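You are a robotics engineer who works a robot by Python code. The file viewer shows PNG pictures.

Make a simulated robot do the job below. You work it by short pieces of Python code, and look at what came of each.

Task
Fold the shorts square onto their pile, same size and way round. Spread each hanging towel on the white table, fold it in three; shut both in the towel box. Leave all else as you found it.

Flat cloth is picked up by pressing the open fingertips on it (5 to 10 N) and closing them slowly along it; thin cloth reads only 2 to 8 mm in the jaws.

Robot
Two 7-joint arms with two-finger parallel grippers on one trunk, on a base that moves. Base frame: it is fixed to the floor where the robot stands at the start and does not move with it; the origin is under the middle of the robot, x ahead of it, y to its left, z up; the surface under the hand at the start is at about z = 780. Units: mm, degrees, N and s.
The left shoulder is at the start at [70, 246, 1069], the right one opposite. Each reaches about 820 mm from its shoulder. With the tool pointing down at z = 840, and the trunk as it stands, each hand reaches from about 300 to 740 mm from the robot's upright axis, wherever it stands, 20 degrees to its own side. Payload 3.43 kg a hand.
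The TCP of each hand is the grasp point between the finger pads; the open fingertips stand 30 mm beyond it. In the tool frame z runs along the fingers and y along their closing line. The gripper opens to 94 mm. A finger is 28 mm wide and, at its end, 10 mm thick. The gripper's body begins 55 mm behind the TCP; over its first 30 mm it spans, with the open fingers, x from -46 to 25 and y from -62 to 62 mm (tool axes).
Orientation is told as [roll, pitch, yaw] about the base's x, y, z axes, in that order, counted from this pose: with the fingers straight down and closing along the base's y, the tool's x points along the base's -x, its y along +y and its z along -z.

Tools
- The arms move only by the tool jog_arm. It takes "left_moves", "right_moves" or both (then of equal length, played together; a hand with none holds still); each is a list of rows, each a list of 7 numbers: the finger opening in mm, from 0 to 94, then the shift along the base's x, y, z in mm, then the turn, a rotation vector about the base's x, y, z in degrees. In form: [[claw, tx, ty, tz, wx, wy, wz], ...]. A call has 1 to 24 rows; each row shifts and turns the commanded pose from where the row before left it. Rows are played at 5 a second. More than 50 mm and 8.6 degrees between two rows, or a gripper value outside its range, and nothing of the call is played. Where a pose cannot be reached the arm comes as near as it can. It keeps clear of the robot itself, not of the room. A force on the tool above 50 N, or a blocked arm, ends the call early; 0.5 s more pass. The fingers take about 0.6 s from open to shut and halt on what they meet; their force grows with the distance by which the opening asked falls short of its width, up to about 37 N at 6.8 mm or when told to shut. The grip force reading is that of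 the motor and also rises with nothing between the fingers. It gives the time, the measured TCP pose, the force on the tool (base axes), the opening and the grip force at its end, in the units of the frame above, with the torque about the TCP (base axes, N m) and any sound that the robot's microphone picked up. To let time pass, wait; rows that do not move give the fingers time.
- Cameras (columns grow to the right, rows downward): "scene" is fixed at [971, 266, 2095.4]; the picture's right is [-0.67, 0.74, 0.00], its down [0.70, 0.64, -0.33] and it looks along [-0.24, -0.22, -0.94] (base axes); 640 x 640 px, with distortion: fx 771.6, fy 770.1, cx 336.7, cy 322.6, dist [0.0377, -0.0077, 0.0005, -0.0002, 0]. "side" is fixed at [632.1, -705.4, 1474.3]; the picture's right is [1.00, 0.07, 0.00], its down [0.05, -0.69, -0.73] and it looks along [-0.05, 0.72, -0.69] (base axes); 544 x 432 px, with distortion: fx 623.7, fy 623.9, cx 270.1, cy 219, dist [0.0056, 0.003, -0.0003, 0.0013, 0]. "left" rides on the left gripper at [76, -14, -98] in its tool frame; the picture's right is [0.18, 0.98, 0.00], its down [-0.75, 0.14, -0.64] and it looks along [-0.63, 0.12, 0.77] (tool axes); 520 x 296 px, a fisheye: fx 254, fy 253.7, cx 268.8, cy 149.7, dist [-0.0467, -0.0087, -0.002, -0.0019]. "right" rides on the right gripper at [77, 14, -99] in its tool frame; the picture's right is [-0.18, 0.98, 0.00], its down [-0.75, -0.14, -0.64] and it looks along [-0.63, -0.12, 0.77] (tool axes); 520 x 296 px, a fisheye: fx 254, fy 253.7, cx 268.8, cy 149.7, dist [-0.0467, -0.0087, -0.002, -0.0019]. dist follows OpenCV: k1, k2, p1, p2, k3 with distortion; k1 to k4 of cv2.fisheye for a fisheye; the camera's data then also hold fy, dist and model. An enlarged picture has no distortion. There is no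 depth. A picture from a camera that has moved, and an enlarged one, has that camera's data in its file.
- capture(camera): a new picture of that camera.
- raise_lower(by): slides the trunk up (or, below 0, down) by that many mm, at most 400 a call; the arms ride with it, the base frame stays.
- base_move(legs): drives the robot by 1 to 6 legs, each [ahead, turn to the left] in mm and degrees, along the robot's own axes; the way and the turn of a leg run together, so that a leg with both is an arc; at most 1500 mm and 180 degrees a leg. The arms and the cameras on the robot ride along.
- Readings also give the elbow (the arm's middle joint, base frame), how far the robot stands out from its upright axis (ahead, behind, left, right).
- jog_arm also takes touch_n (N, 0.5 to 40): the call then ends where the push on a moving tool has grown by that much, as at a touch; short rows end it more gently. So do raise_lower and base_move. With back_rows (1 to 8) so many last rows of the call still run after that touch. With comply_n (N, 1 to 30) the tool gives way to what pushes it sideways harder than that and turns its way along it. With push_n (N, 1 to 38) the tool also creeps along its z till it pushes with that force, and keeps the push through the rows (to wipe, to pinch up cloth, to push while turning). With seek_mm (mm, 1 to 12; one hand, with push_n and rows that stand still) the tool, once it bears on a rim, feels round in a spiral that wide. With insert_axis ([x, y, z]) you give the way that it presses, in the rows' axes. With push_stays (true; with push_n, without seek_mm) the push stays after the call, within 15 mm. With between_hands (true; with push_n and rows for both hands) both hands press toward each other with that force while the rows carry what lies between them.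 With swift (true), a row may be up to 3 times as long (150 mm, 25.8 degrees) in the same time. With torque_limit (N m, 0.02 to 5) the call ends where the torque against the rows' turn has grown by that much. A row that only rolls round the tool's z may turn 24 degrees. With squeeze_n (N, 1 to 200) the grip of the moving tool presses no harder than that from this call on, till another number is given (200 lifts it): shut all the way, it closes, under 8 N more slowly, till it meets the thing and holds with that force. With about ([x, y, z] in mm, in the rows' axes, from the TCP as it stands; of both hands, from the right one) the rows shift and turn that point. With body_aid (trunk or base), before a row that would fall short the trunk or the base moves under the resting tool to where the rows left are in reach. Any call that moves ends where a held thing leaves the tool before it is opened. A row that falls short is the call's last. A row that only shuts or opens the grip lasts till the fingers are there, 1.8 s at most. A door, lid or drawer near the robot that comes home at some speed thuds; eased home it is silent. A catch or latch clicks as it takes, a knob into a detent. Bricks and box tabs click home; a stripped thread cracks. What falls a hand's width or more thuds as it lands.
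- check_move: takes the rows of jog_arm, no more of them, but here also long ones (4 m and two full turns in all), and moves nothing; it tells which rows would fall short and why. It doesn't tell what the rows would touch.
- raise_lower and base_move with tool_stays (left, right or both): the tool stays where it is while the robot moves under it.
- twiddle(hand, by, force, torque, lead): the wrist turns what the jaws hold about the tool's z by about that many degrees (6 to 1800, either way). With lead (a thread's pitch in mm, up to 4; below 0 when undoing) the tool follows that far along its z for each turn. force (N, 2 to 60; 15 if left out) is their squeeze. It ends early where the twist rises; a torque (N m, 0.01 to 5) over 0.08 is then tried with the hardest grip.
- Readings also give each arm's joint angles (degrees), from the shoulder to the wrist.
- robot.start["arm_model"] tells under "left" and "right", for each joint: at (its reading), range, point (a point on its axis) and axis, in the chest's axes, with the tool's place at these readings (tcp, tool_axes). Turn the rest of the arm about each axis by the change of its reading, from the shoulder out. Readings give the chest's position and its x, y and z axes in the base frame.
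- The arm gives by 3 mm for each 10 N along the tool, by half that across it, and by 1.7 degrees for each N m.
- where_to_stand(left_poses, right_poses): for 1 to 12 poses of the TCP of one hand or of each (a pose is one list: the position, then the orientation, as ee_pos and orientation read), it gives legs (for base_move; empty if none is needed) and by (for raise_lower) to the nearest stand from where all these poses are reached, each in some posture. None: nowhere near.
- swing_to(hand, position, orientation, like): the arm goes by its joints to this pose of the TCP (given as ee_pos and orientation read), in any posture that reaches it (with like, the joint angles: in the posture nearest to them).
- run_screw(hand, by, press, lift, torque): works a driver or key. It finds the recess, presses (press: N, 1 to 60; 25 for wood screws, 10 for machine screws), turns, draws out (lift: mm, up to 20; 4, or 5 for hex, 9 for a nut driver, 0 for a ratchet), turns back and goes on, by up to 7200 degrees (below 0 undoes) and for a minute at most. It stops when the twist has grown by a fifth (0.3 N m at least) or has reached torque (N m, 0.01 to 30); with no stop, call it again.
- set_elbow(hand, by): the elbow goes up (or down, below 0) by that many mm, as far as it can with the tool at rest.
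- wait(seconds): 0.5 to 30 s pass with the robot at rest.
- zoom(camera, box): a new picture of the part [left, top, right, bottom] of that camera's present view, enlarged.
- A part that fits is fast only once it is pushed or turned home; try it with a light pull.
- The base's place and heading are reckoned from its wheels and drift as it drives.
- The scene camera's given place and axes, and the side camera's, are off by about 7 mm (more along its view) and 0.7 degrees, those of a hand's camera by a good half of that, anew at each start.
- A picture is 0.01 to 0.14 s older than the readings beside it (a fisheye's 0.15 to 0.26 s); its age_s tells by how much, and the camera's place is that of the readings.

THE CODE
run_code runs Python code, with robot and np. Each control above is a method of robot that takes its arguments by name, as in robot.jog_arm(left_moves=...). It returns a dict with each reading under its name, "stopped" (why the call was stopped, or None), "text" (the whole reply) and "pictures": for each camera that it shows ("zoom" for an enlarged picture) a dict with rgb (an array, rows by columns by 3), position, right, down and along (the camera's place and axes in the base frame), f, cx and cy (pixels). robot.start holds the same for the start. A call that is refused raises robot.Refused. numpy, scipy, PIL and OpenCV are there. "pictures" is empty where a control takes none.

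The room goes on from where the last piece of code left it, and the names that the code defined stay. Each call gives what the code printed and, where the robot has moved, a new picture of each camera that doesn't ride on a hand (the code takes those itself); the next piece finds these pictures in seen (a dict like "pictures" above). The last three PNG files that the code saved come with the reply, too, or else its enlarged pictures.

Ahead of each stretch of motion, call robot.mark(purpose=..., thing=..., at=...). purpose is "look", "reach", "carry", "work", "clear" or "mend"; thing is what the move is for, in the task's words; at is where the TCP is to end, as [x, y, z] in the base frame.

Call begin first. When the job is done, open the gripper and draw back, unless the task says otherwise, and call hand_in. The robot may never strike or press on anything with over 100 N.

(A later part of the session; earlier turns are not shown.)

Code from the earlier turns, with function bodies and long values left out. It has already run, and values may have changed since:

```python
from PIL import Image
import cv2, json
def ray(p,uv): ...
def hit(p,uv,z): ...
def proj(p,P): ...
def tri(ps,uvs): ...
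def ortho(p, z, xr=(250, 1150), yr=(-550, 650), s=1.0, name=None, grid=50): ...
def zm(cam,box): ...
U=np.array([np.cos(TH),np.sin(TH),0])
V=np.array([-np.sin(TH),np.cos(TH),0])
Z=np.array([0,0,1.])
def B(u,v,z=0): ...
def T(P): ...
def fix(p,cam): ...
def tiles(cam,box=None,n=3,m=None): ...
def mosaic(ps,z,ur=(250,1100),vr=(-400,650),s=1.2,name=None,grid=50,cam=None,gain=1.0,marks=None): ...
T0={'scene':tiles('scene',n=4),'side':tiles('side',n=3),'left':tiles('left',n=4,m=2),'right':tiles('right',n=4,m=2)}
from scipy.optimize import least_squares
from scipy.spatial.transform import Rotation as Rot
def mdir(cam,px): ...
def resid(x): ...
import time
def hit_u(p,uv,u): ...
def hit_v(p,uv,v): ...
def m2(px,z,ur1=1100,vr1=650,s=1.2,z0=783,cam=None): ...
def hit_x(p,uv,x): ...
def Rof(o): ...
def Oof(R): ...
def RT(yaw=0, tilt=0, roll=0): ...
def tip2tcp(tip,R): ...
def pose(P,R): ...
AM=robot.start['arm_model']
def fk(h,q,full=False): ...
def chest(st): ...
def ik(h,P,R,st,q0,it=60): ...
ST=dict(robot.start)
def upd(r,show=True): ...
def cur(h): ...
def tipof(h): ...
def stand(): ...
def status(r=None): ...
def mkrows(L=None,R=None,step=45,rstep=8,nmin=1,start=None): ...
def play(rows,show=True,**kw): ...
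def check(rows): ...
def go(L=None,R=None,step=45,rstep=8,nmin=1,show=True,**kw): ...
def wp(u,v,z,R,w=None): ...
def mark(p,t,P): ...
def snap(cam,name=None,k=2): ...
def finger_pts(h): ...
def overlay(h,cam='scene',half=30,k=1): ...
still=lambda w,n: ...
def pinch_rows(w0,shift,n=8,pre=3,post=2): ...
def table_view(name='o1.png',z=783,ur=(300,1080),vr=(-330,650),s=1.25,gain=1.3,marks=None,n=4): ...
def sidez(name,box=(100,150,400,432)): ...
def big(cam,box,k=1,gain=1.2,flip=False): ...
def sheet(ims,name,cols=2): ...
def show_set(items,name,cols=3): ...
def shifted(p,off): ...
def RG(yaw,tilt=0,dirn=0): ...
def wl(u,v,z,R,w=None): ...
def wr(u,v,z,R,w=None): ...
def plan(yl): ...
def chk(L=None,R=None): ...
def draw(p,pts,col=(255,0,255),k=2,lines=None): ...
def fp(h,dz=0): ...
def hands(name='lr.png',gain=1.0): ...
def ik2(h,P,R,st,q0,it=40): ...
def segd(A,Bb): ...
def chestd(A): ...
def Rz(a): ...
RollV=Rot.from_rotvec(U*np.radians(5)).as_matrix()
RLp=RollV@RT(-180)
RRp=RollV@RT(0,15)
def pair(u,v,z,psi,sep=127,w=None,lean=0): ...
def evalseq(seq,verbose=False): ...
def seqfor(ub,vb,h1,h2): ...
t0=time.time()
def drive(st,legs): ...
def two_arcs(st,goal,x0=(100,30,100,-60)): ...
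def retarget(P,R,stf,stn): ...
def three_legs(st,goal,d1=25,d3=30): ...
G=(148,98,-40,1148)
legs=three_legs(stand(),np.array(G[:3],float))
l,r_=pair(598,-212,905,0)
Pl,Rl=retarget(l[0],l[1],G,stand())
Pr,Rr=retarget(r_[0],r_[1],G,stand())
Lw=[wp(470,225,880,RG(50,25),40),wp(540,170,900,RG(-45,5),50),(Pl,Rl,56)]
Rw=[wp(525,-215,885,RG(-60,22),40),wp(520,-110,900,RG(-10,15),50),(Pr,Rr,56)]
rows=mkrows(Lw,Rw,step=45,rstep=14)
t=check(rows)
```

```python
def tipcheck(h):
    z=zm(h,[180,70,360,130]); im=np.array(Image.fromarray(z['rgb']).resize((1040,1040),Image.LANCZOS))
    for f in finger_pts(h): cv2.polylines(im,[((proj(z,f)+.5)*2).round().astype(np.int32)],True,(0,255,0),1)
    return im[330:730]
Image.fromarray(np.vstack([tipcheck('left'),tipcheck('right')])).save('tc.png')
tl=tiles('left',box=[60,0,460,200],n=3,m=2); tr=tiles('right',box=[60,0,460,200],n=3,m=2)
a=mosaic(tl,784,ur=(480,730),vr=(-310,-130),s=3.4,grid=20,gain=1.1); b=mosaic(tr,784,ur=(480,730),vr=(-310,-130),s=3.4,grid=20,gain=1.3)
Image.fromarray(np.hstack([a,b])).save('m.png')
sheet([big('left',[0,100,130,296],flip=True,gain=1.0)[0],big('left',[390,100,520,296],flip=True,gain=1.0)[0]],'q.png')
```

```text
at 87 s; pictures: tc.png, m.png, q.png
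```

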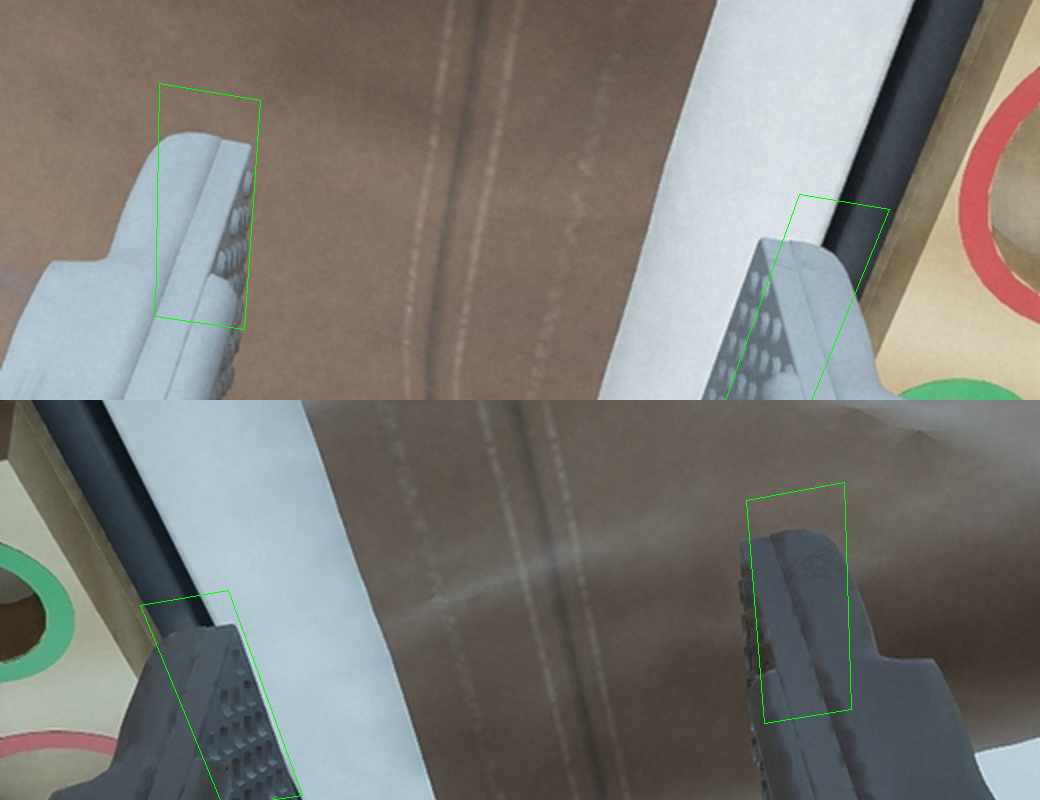

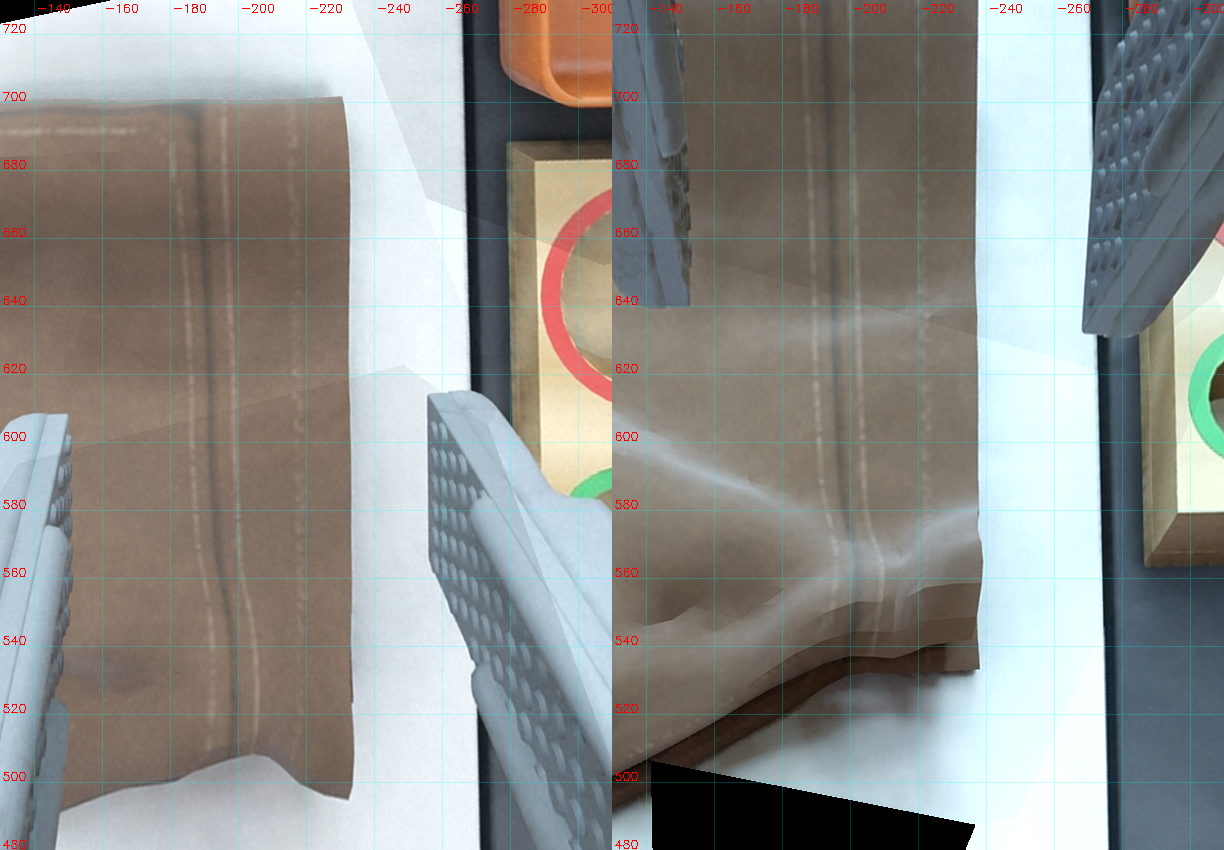

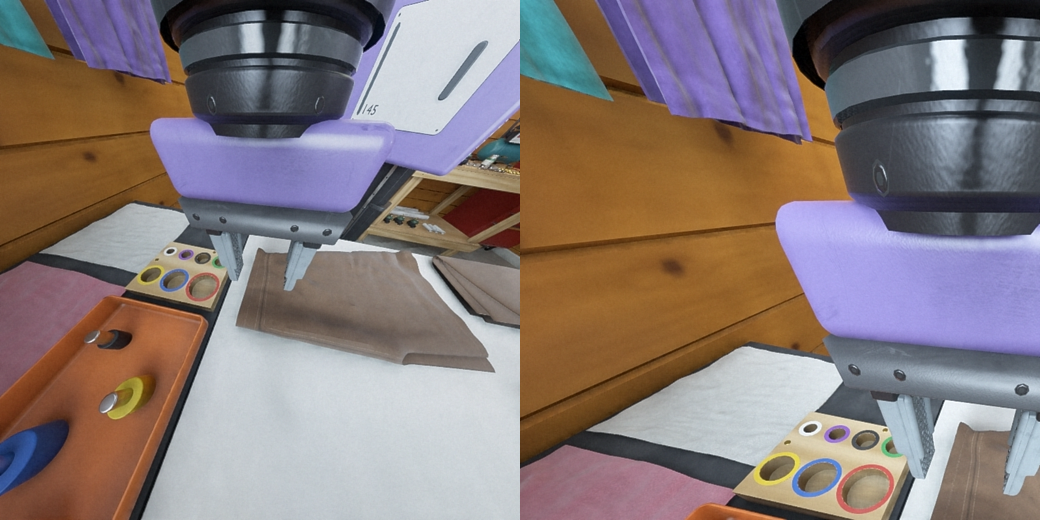

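```python
TW=[('left',zm('left',[390,100,520,296]),dict(ST))]
HC={}
for h,ob in [('left',[(250,475),(765,569)]),('right',[(233,555),(741,473)])]:
    z=zm(h,[180,70,360,130]); P,R=cur(h); pts=finger_pts(h)[:,0]
    pr_=proj(z,pts); o=np.argsort(pr_[:,0]); pts=pts[o]; ob=np.array(ob)/2-.5
    s_=least_squares(lambda t: np.r_[(proj(shifted(z,R@t),pts)-ob).ravel(),t*0.05],np.zeros(3)); HC[h]=s_.x; print(h,s_.x.round(1),s_.fun.round(1))
def hfix(p,h):
    return shifted(p,cur(h)[1]@HC[h])
tl2=[hfix(p,'left') for p in tl]; tr2=[hfix(p,'right') for p in tr]
a=mosaic(tl2,782,ur=(480,730),vr=(-310,-130),s=3.4,grid=20,gain=1.1); b=mosaic(tr2,782,ur=(480,730),vr=(-310,-130),s=3.4,grid=20,gain=1.3)
c=mosaic(T0['scene'],784,ur=(480,730),vr=(-330,-150),s=3.4,grid=20,gain=1.3,cam='scene')
Image.fromarray(np.hstack([a,b,c])).save('m.png')
```

```text
left [ 6.9  1.1 -2.8] [-0.3  1.6  0.3 -1.7  0.3  0.1 -0.1]
right [ 4.6  0.9 -0.2] [ 0.2  1.2 -0.2 -1.2  0.2  0.  -0. ]
at 87 s; pictures: m.png
```

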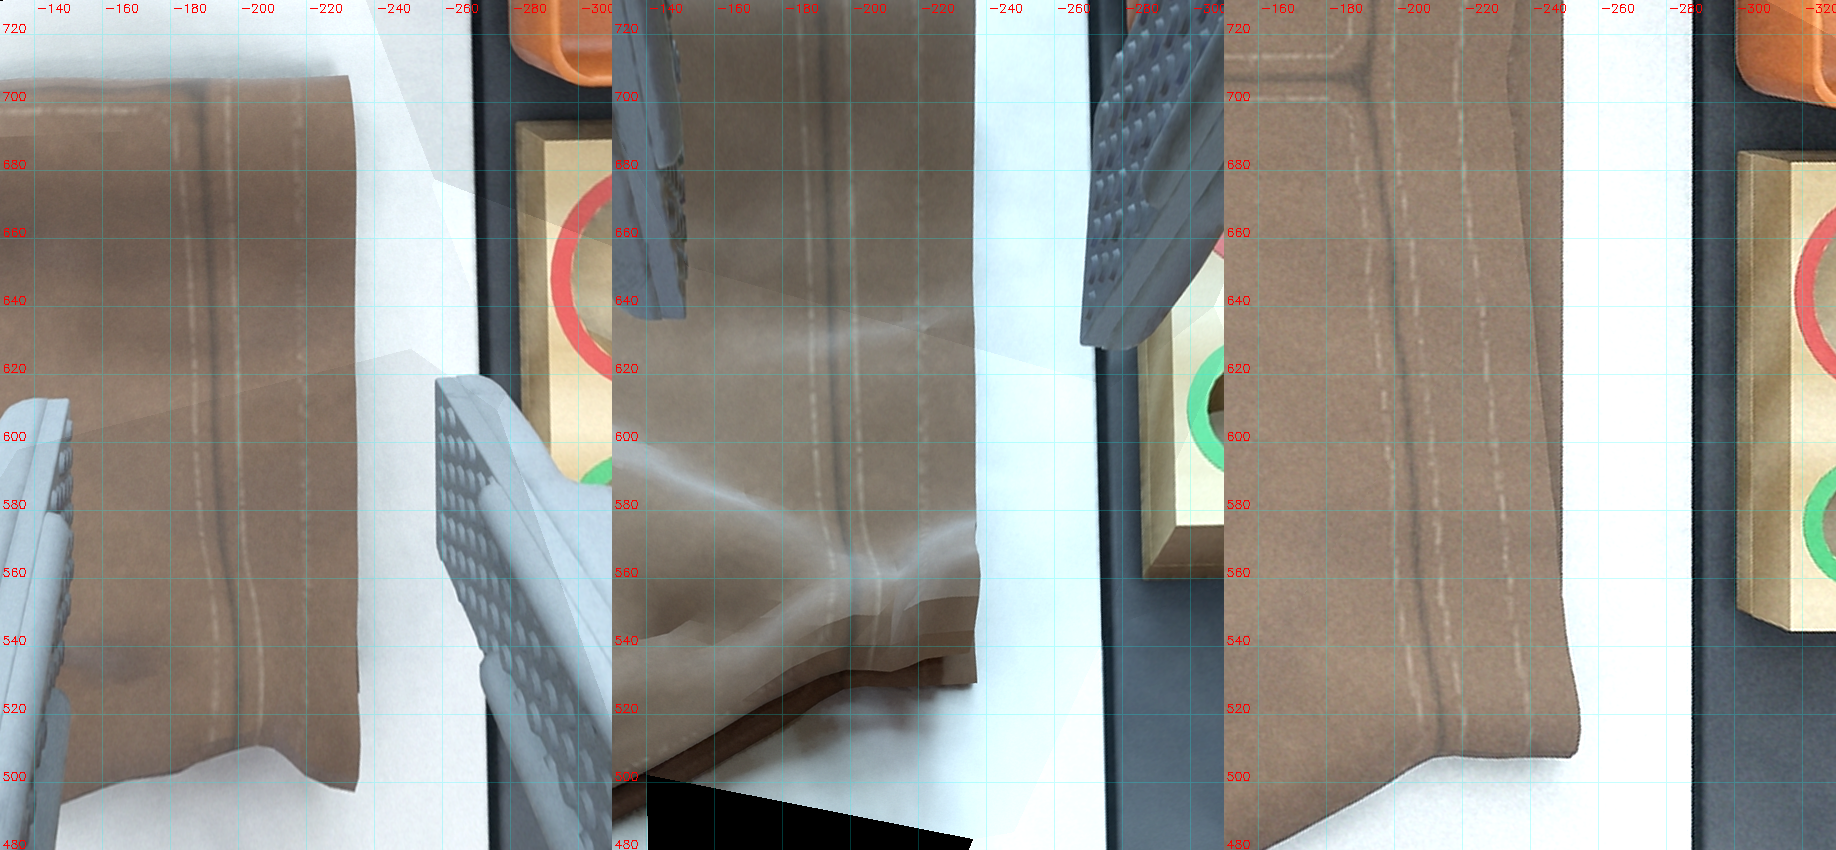

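```python
Q1=Rz(1.0)
RLq=Q1@RLp; RRq=Q1@RRp
mark('reach','shorts',tip2tcp(B(670,-210.5,784),RLq))
go([wp(670,-210.5,797,RLq,56)],[wp(550,-212.5,800.5,RRq,56)],step=30,show=False)
r=go([wp(670,-210.5,776,RLq,56)],[wp(550,-212.5,779.5,RRq,56)],step=3.5,touch_n=4)
def tipzoom(name='tz.png',box=[170,50,370,170],gain=1.2):
    ims=[big(h,box,k=1.6,gain=gain,flip=True)[0] for h in ('left','right')]
    Image.fromarray(np.hstack(ims)).save(name)
tipzoom()
```

```text
STOPPED: stopped in row 7 (right hand): the force on the tool changed by as much as was asked; the commanded pose now lies on the row's line, as far along as the tool got
l tip [ 670.2 -210.9  784.1] o [-5.200e+00  1.000e-01  1.811e+02] w 56.6 g 0.0 F [0.5 0.1 1.6] q [ 94   3  47  51 -36 -78 -80]
r tip [ 549.7 -212.8  786.7] o [  5.  -14.8  -0.4] w 55.9 g 0.1 F [ 0.8 -0.6  1.9] q [110   5  40  91 -58 -34  39]
stand (np.float64(144.7), np.float64(95.1), np.float64(-38.7), 1147.8) t 90.1 []
at 90 s; pictures: scene, side, tz.png
```

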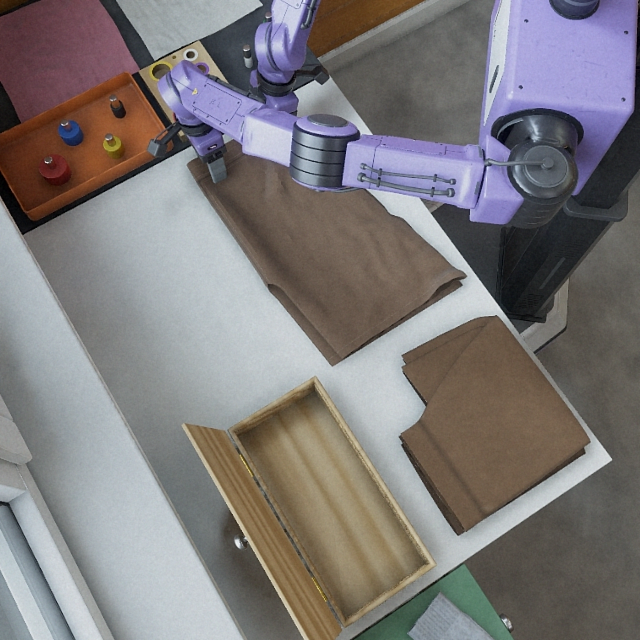

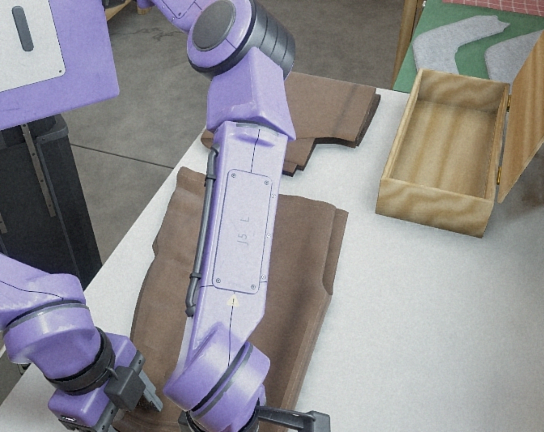

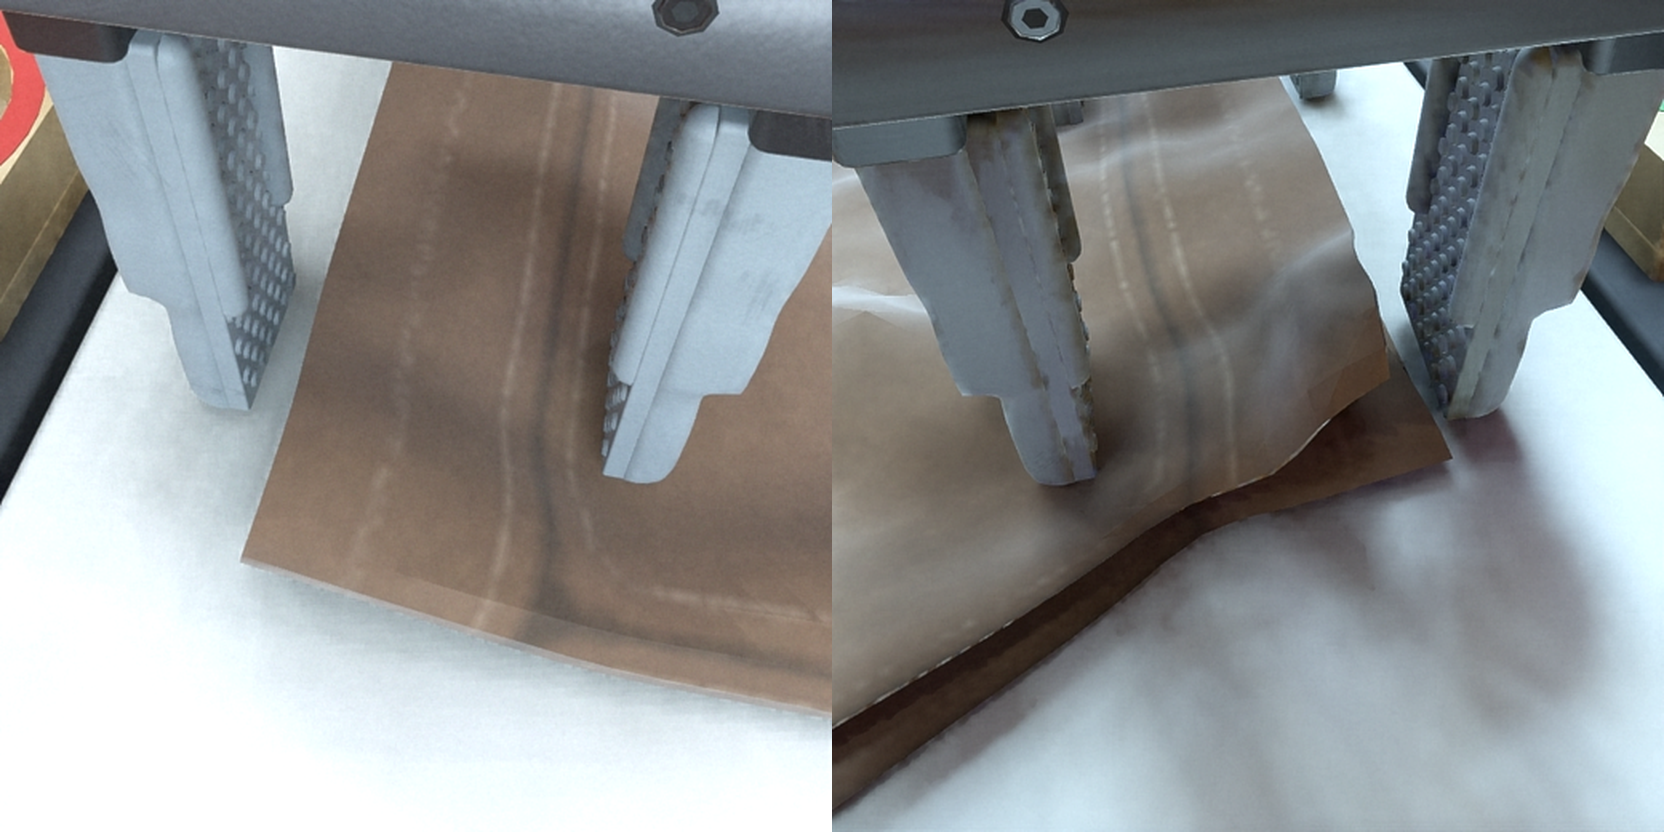

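```python
mark('work','shorts',cur('left')[0]+V*18)
r=play({'left':pinch_rows(56,V*18,n=10),'right':pinch_rows(56,V*18,n=10)},push_n=8)
tipzoom()
```

```text
l tip [ 668.1 -195.1  788.2] o [-4.700e+00 -1.000e-01  1.808e+02] w 7.2 g 20.1 F [-1.4 -2.9  8.7] q [ 97   7  46  59 -37 -75 -79]
r tip [ 552.  -196.4  789. ] o [  5.1 -15.6  -0.6] w 7.8 g 34.7 F [ 3.7 -3.5  9.5] q [111   2  40  92 -59 -32  42]
stand (np.float64(143.4), np.float64(95.2), np.float64(-38.7), 1147.9) t 93.3 []
at 93 s; pictures: scene, side, tz.png
```

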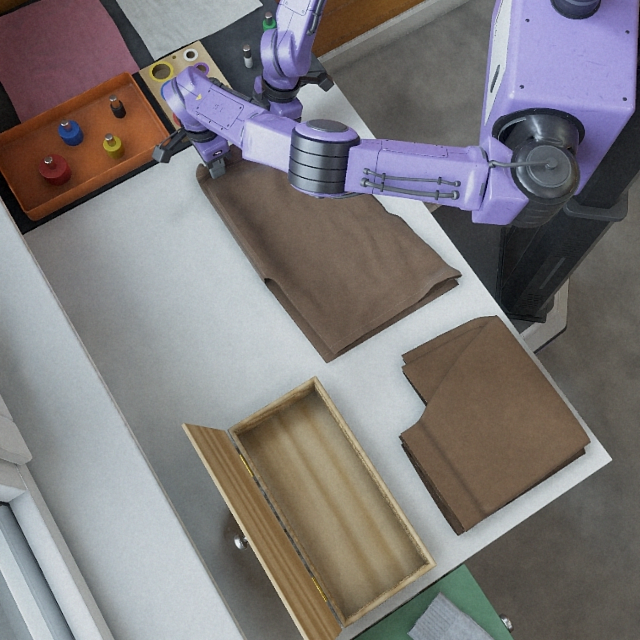

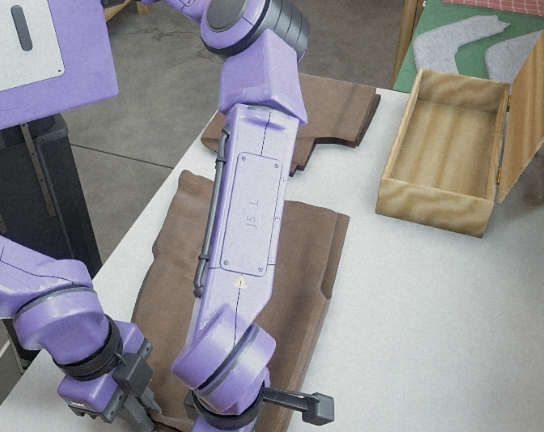

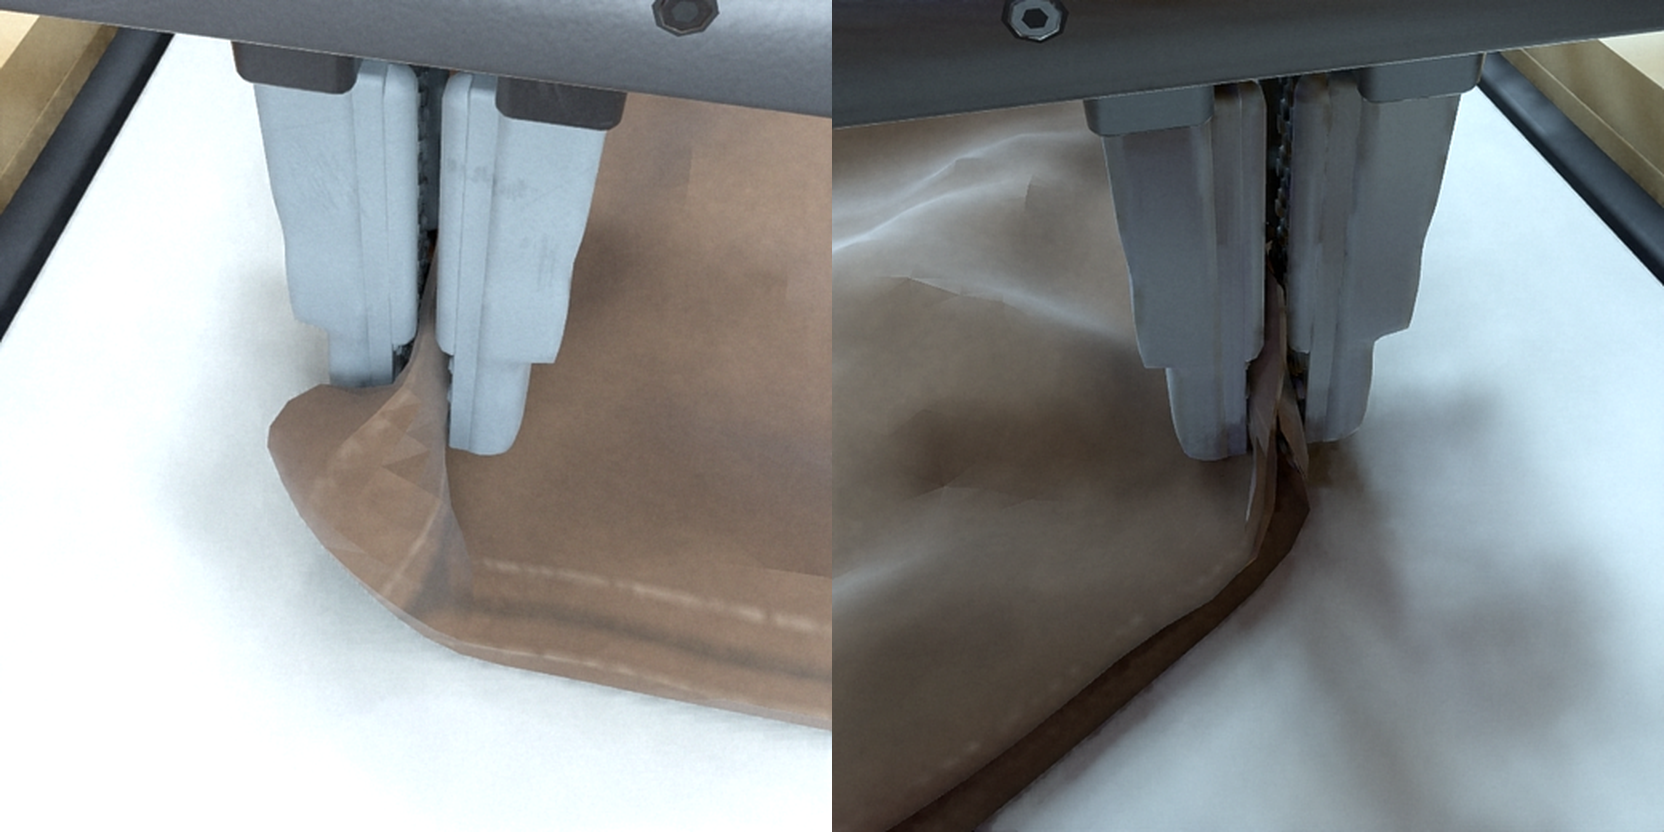

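```python
sep=116
def pair2(u,v,z,psi,w=None,lean=0,sep=116,dz=1,skew=0):
    Q=Rz(psi)@Rot.from_rotvec(U*np.radians(lean)).as_matrix(); d=Rz(psi)@U; c=B(u,v,z)
    return (tip2tcp(c+d*sep/2,Q@RLq),Q@RLq,w),(tip2tcp(c-d*sep/2+dz*Z,Q@RRq),Q@RRq,w)
def gop(lst,run=True,step=40,**kw):
    L=[a for a,b in lst];R=[b for a,b in lst]; rows=mkrows(L,R,step=step); t=check(rows)
    if run and 'every row' in t: return play(rows,**kw)
mark('carry','shorts',B(668,-140,905))
gop([pair2(610,-190,815,0),pair2(610,-140,875,0)],step=25)
pl,pr=hands(gain=1.15); sidez('sd.png')
```

```text
6 rows: every row is in reach
l tip [ 669.2 -138.6  871.1] o [ -5.2   0.  180.8] w 7.2 g 19.9 F [-1.7 -0.3 -0.7] q [114  18  44  81 -36 -77 -75]
r tip [ 551.1 -138.6  871.5] o [  5.3 -14.3  -0.2] w 7.2 g 33.4 F [ 1.8 -1.4  0.8] q [122   0  48  98 -49 -41  47]
stand (np.float64(145.2), np.float64(94.8), np.float64(-38.7), 1147.0) t 95.1 []
at 95 s; pictures: scene, side, lr.png, sd.png
```

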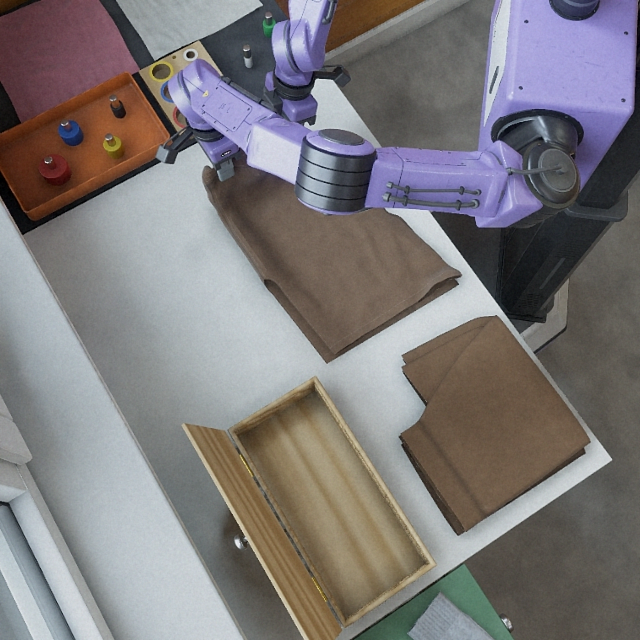

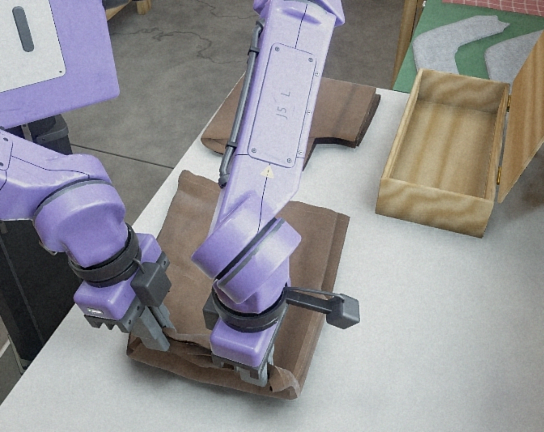

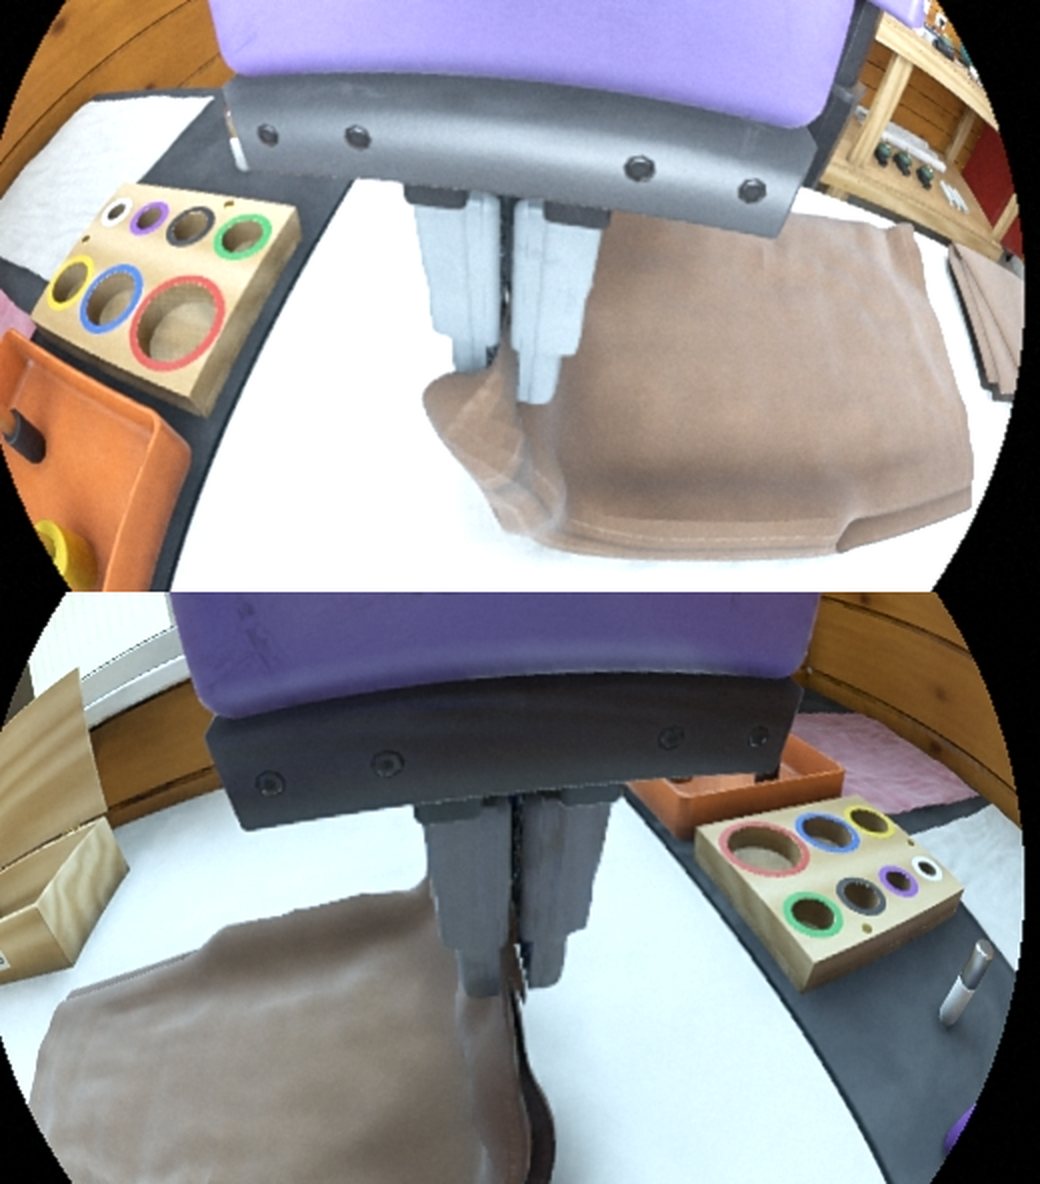

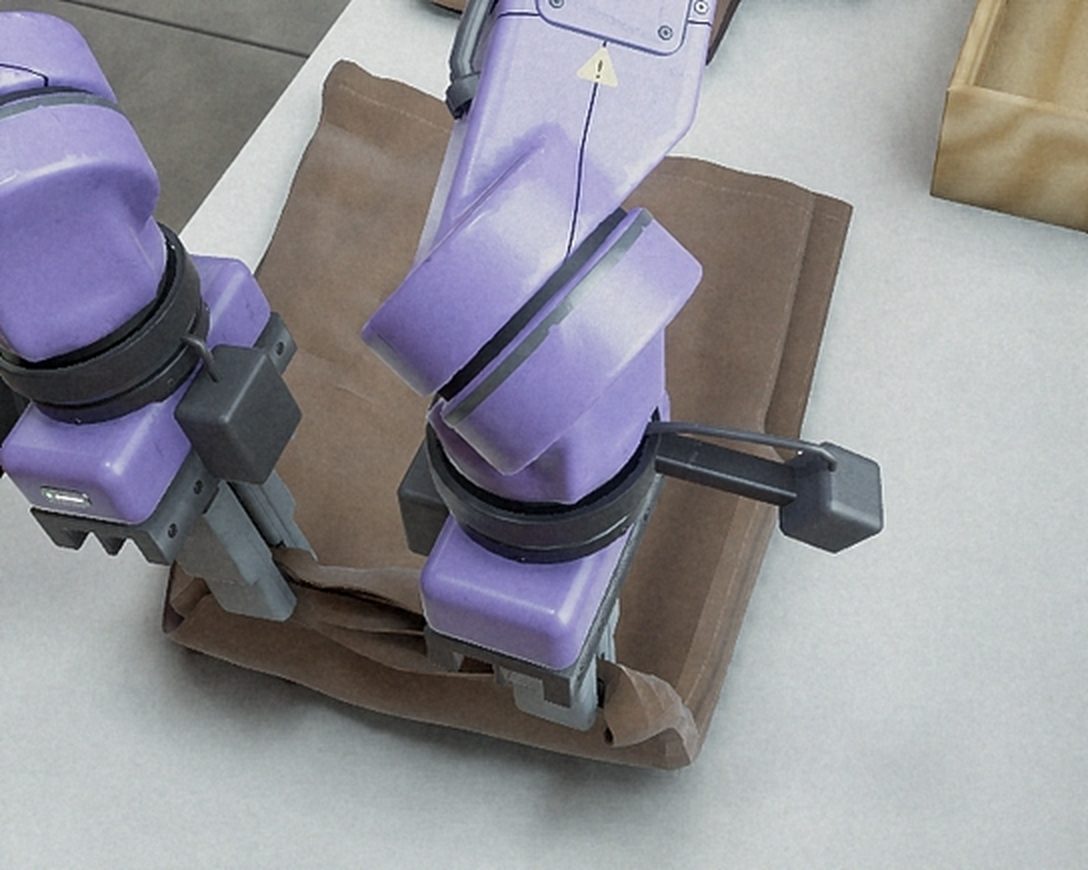

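```python
mark('carry','shorts',B(618,-90,1305))
r=gop([pair2(590,-95,1000,0),pair2(560,-85,1168,0)],step=40)
if r: upd(robot.raise_lower(by=108))
sidez('sd.png',(0,100,420,432)); pl,pr=hands()
```

```text
9 rows: every row is in reach
l tip [ 619.   -85.1 1168.5] o [-5.000e+00  1.000e-01  1.812e+02] w 7.2 g 20.2 F [-0.9 -0.2 -1.2] q [ 149   24   48   86   -1 -114  -62]
r tip [ 501.4  -84.6 1169.5] o [  5.4 -15.2  -0.3] w 7.2 g 32.7 F [ 1.8 -0.8 -0.6] q [149  12  70  96 -14 -81  55]
stand (np.float64(144.7), np.float64(95.2), np.float64(-38.7), 1148.2) t 97.9 []
l tip [ 619.7  -85.4 1275.5] o [ -5.    0.  181.1] w 7.2 g 19.7 F [-0.7  0.1 -0.9] q [ 149   24   48   86   -1 -115  -62]
r tip [ 501.8  -85.1 1276.7] o [  5.5 -15.2  -0.3] w 7.2 g 33.1 F [ 1.8 -0.7 -0.9] q [149  12  70  96 -14 -81  55]
stand (np.float64(145.6), np.float64(94.8), np.float64(-38.7), 1255.8) t 99.9 []
at 101 s; pictures: scene, side, sd.png, lr.png
```

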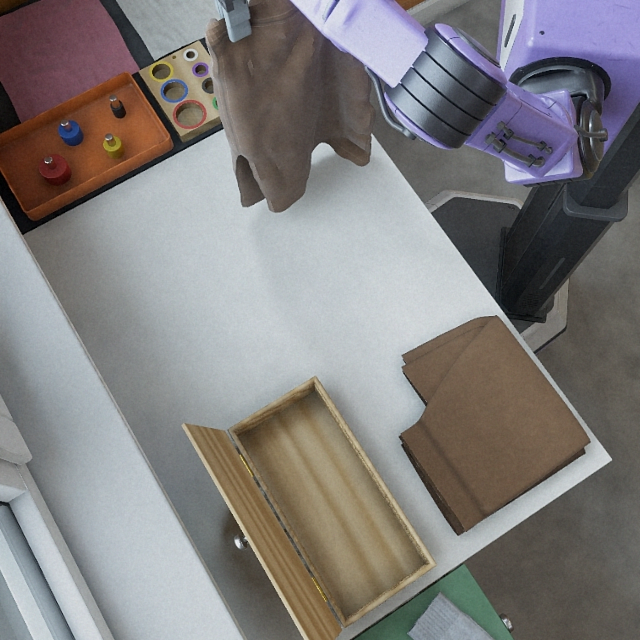

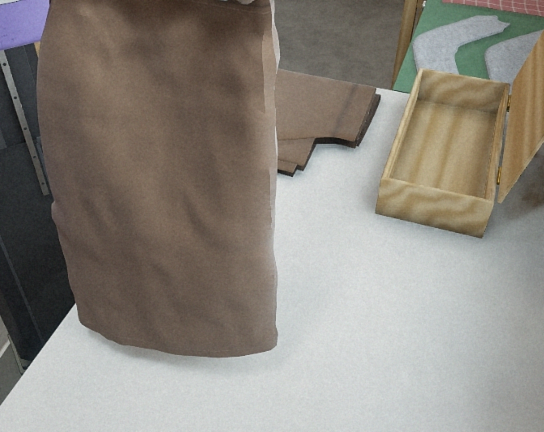

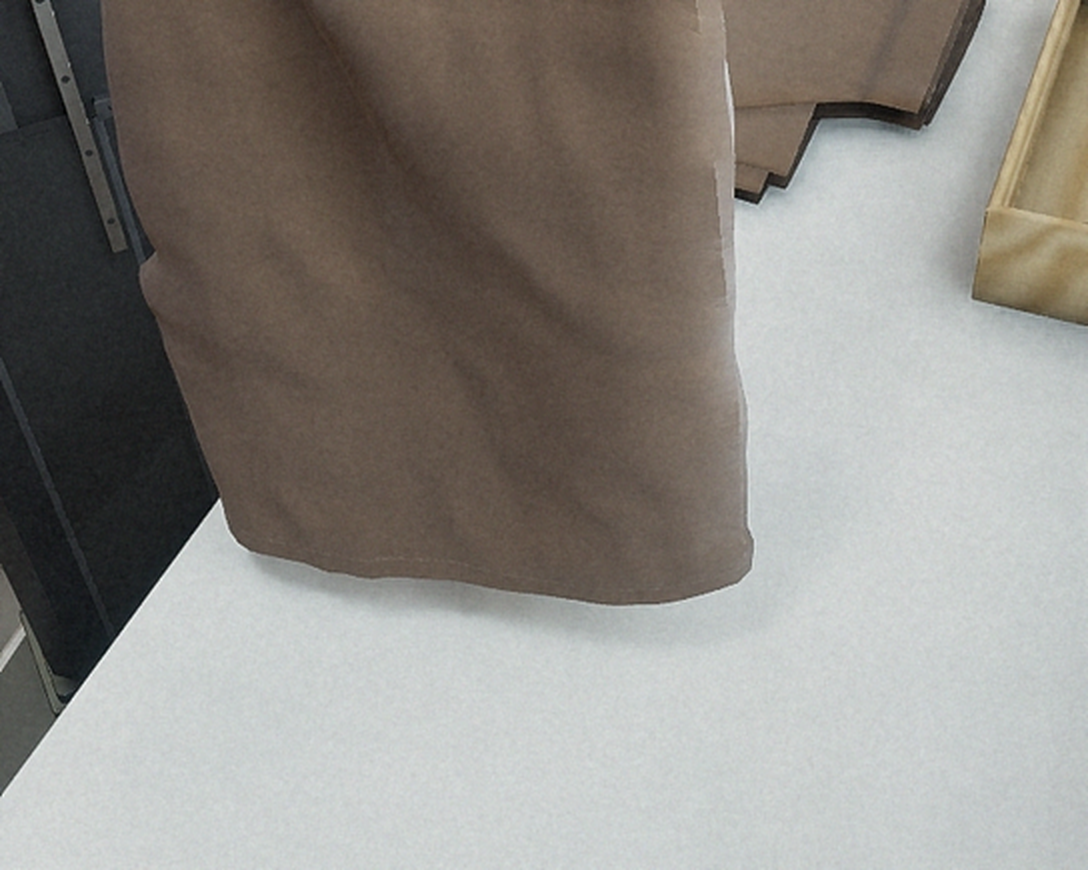

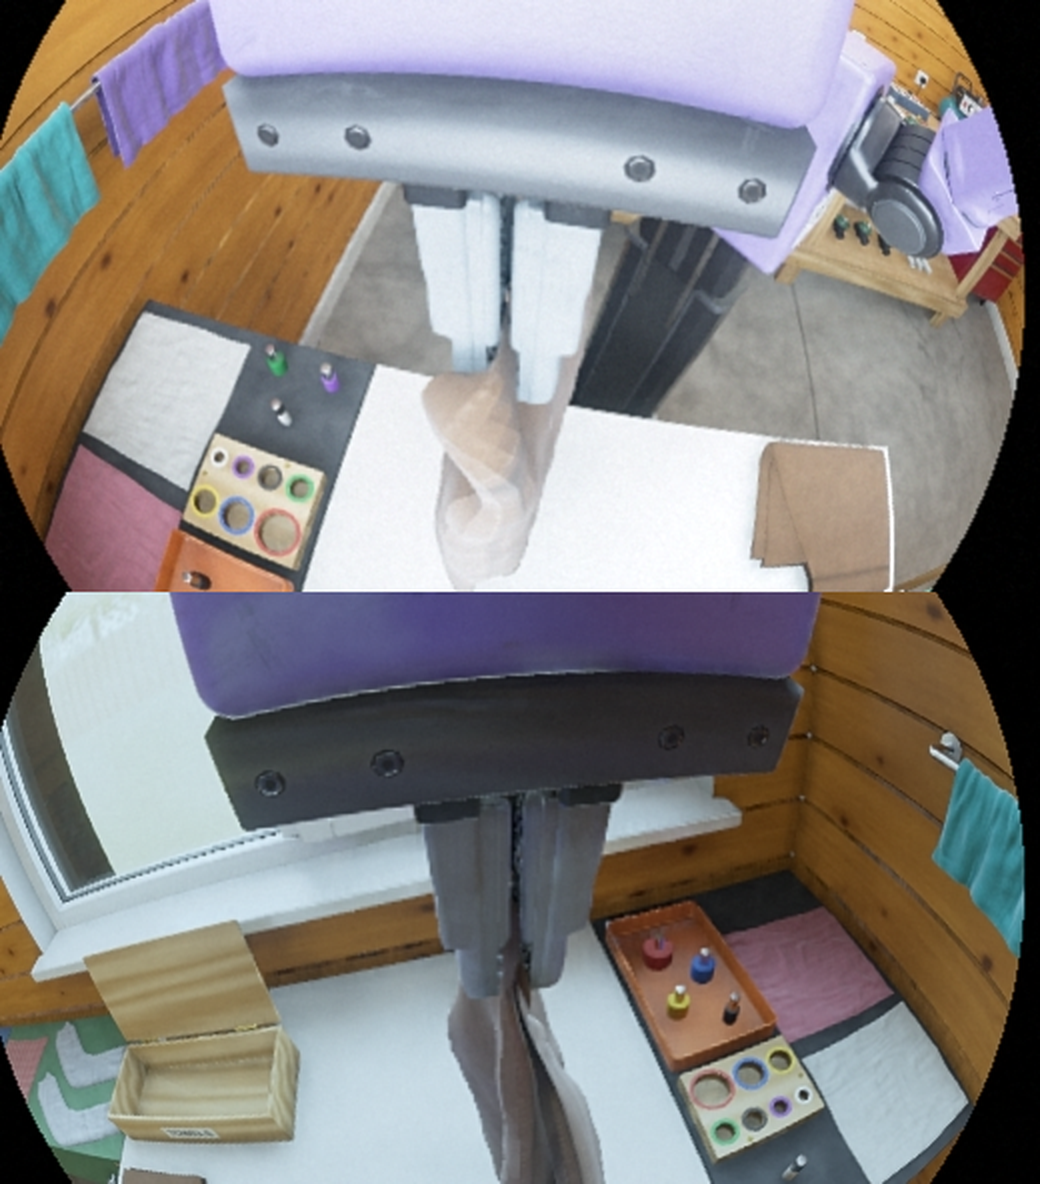

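```python
RAIL1={'left':hfix(zm('left',[395,120,520,296]),'left'),'left2':hfix(zm('left',[340,200,470,296]),'left'),'right':hfix(zm('right',[0,100,90,250]),'right'),'st':stand()}
sheet([np.array(Image.fromarray(RAIL1[k]['rgb']).resize((780,780),Image.LANCZOS)) for k in ('left','right')],'rail.png')
im,p=big('scene',[180,0,400,220],k=1.5,gain=1.4); Image.fromarray(im).save('hang.png')
```

```text
at 104 s; pictures: rail.png, hang.png
```

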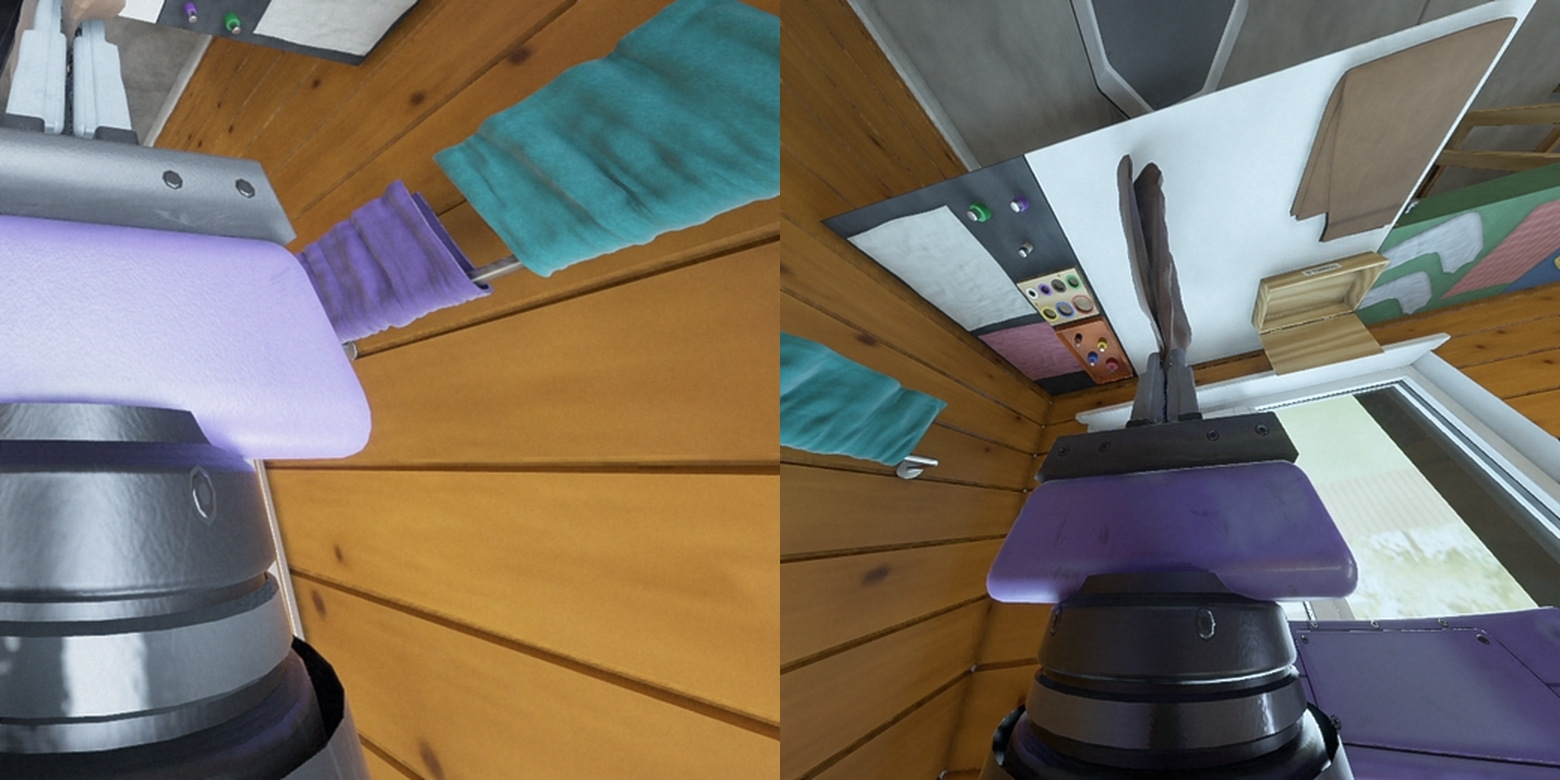

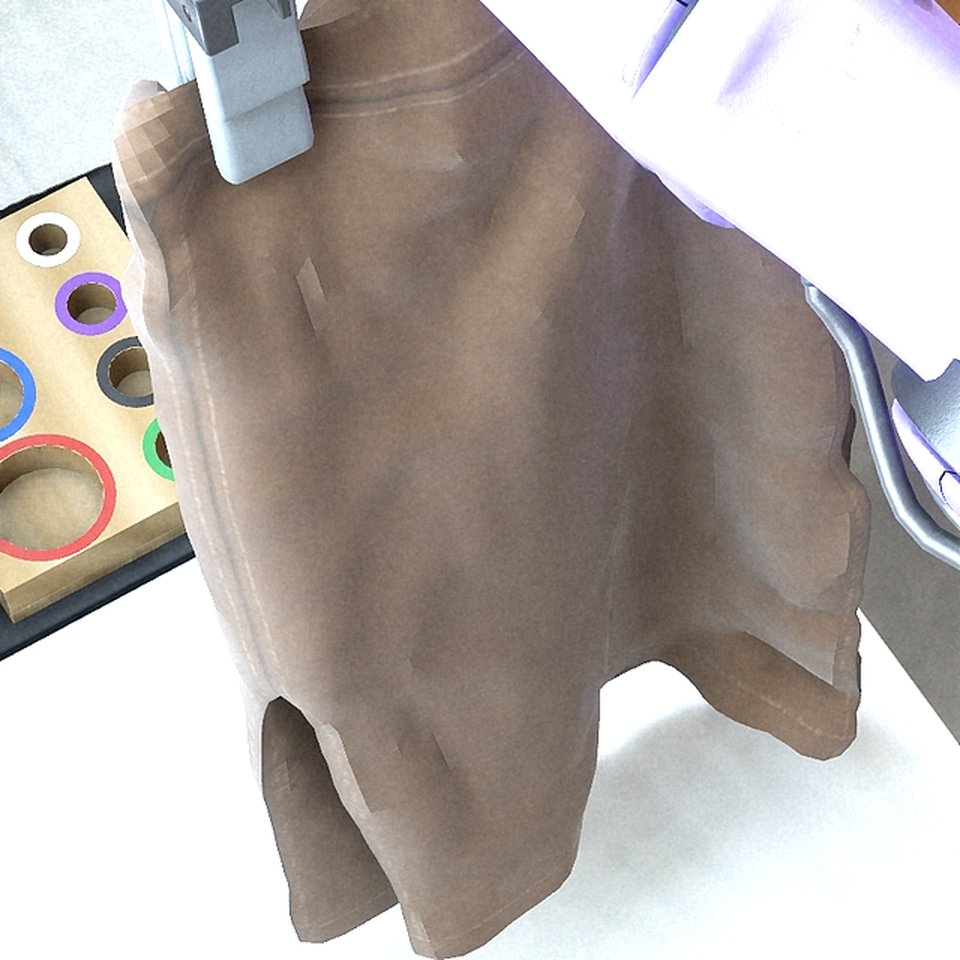

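```python
mark('carry','shorts',B(600,550,1300))
upd(robot.base_move(legs=[[0,63]]))
rows=mkrows([pair2(604,495,1270,89)[0]],[pair2(604,495,1270,89)[1]],step=25); t=check(rows)
if 'every row' in t: play(rows)
upd(robot.wait(seconds=1),False)
sidez('sd.png',(130,0,480,270)); pl,pr=hands()
```

```text
l tip [ 522.2  434.7 1276.1] o [  -5.     0.  -116.1] w 7.0 g 18.6 F [-0.1 -0.1 -1.4] q [ 149   24   48   86   -1 -115  -62]
r tip [ 468.7  329.4 1276.9] o [  5.4 -15.1  62.6] w 7.0 g 32.7 F [ 1.4  0.9 -0.7] q [149  12  70  96 -13 -81  55]
stand (np.float64(145.9), np.float64(94.9), np.float64(24.1), 1255.8) t 107.0 []
8 rows: every row is in reach
l tip [ 604.2  553.9 1269.2] o [ -5.   0. -90.] w 7.0 g 19.8 F [-0.1 -0.4 -0.9] q [ 131   13   38   44    8 -127  -54]
r tip [ 602.2  437.7 1271.3] o [  5.5 -14.7  88.6] w 7.0 g 32.2 F [ 1.3  0.7 -1.2] q [ 121  -15   72   31   -6 -111   17]
stand (np.float64(145.6), np.float64(95.9), np.float64(24.1), 1255.7) t 109.2 []
at 111 s; pictures: scene, side, sd.png, lr.png
```

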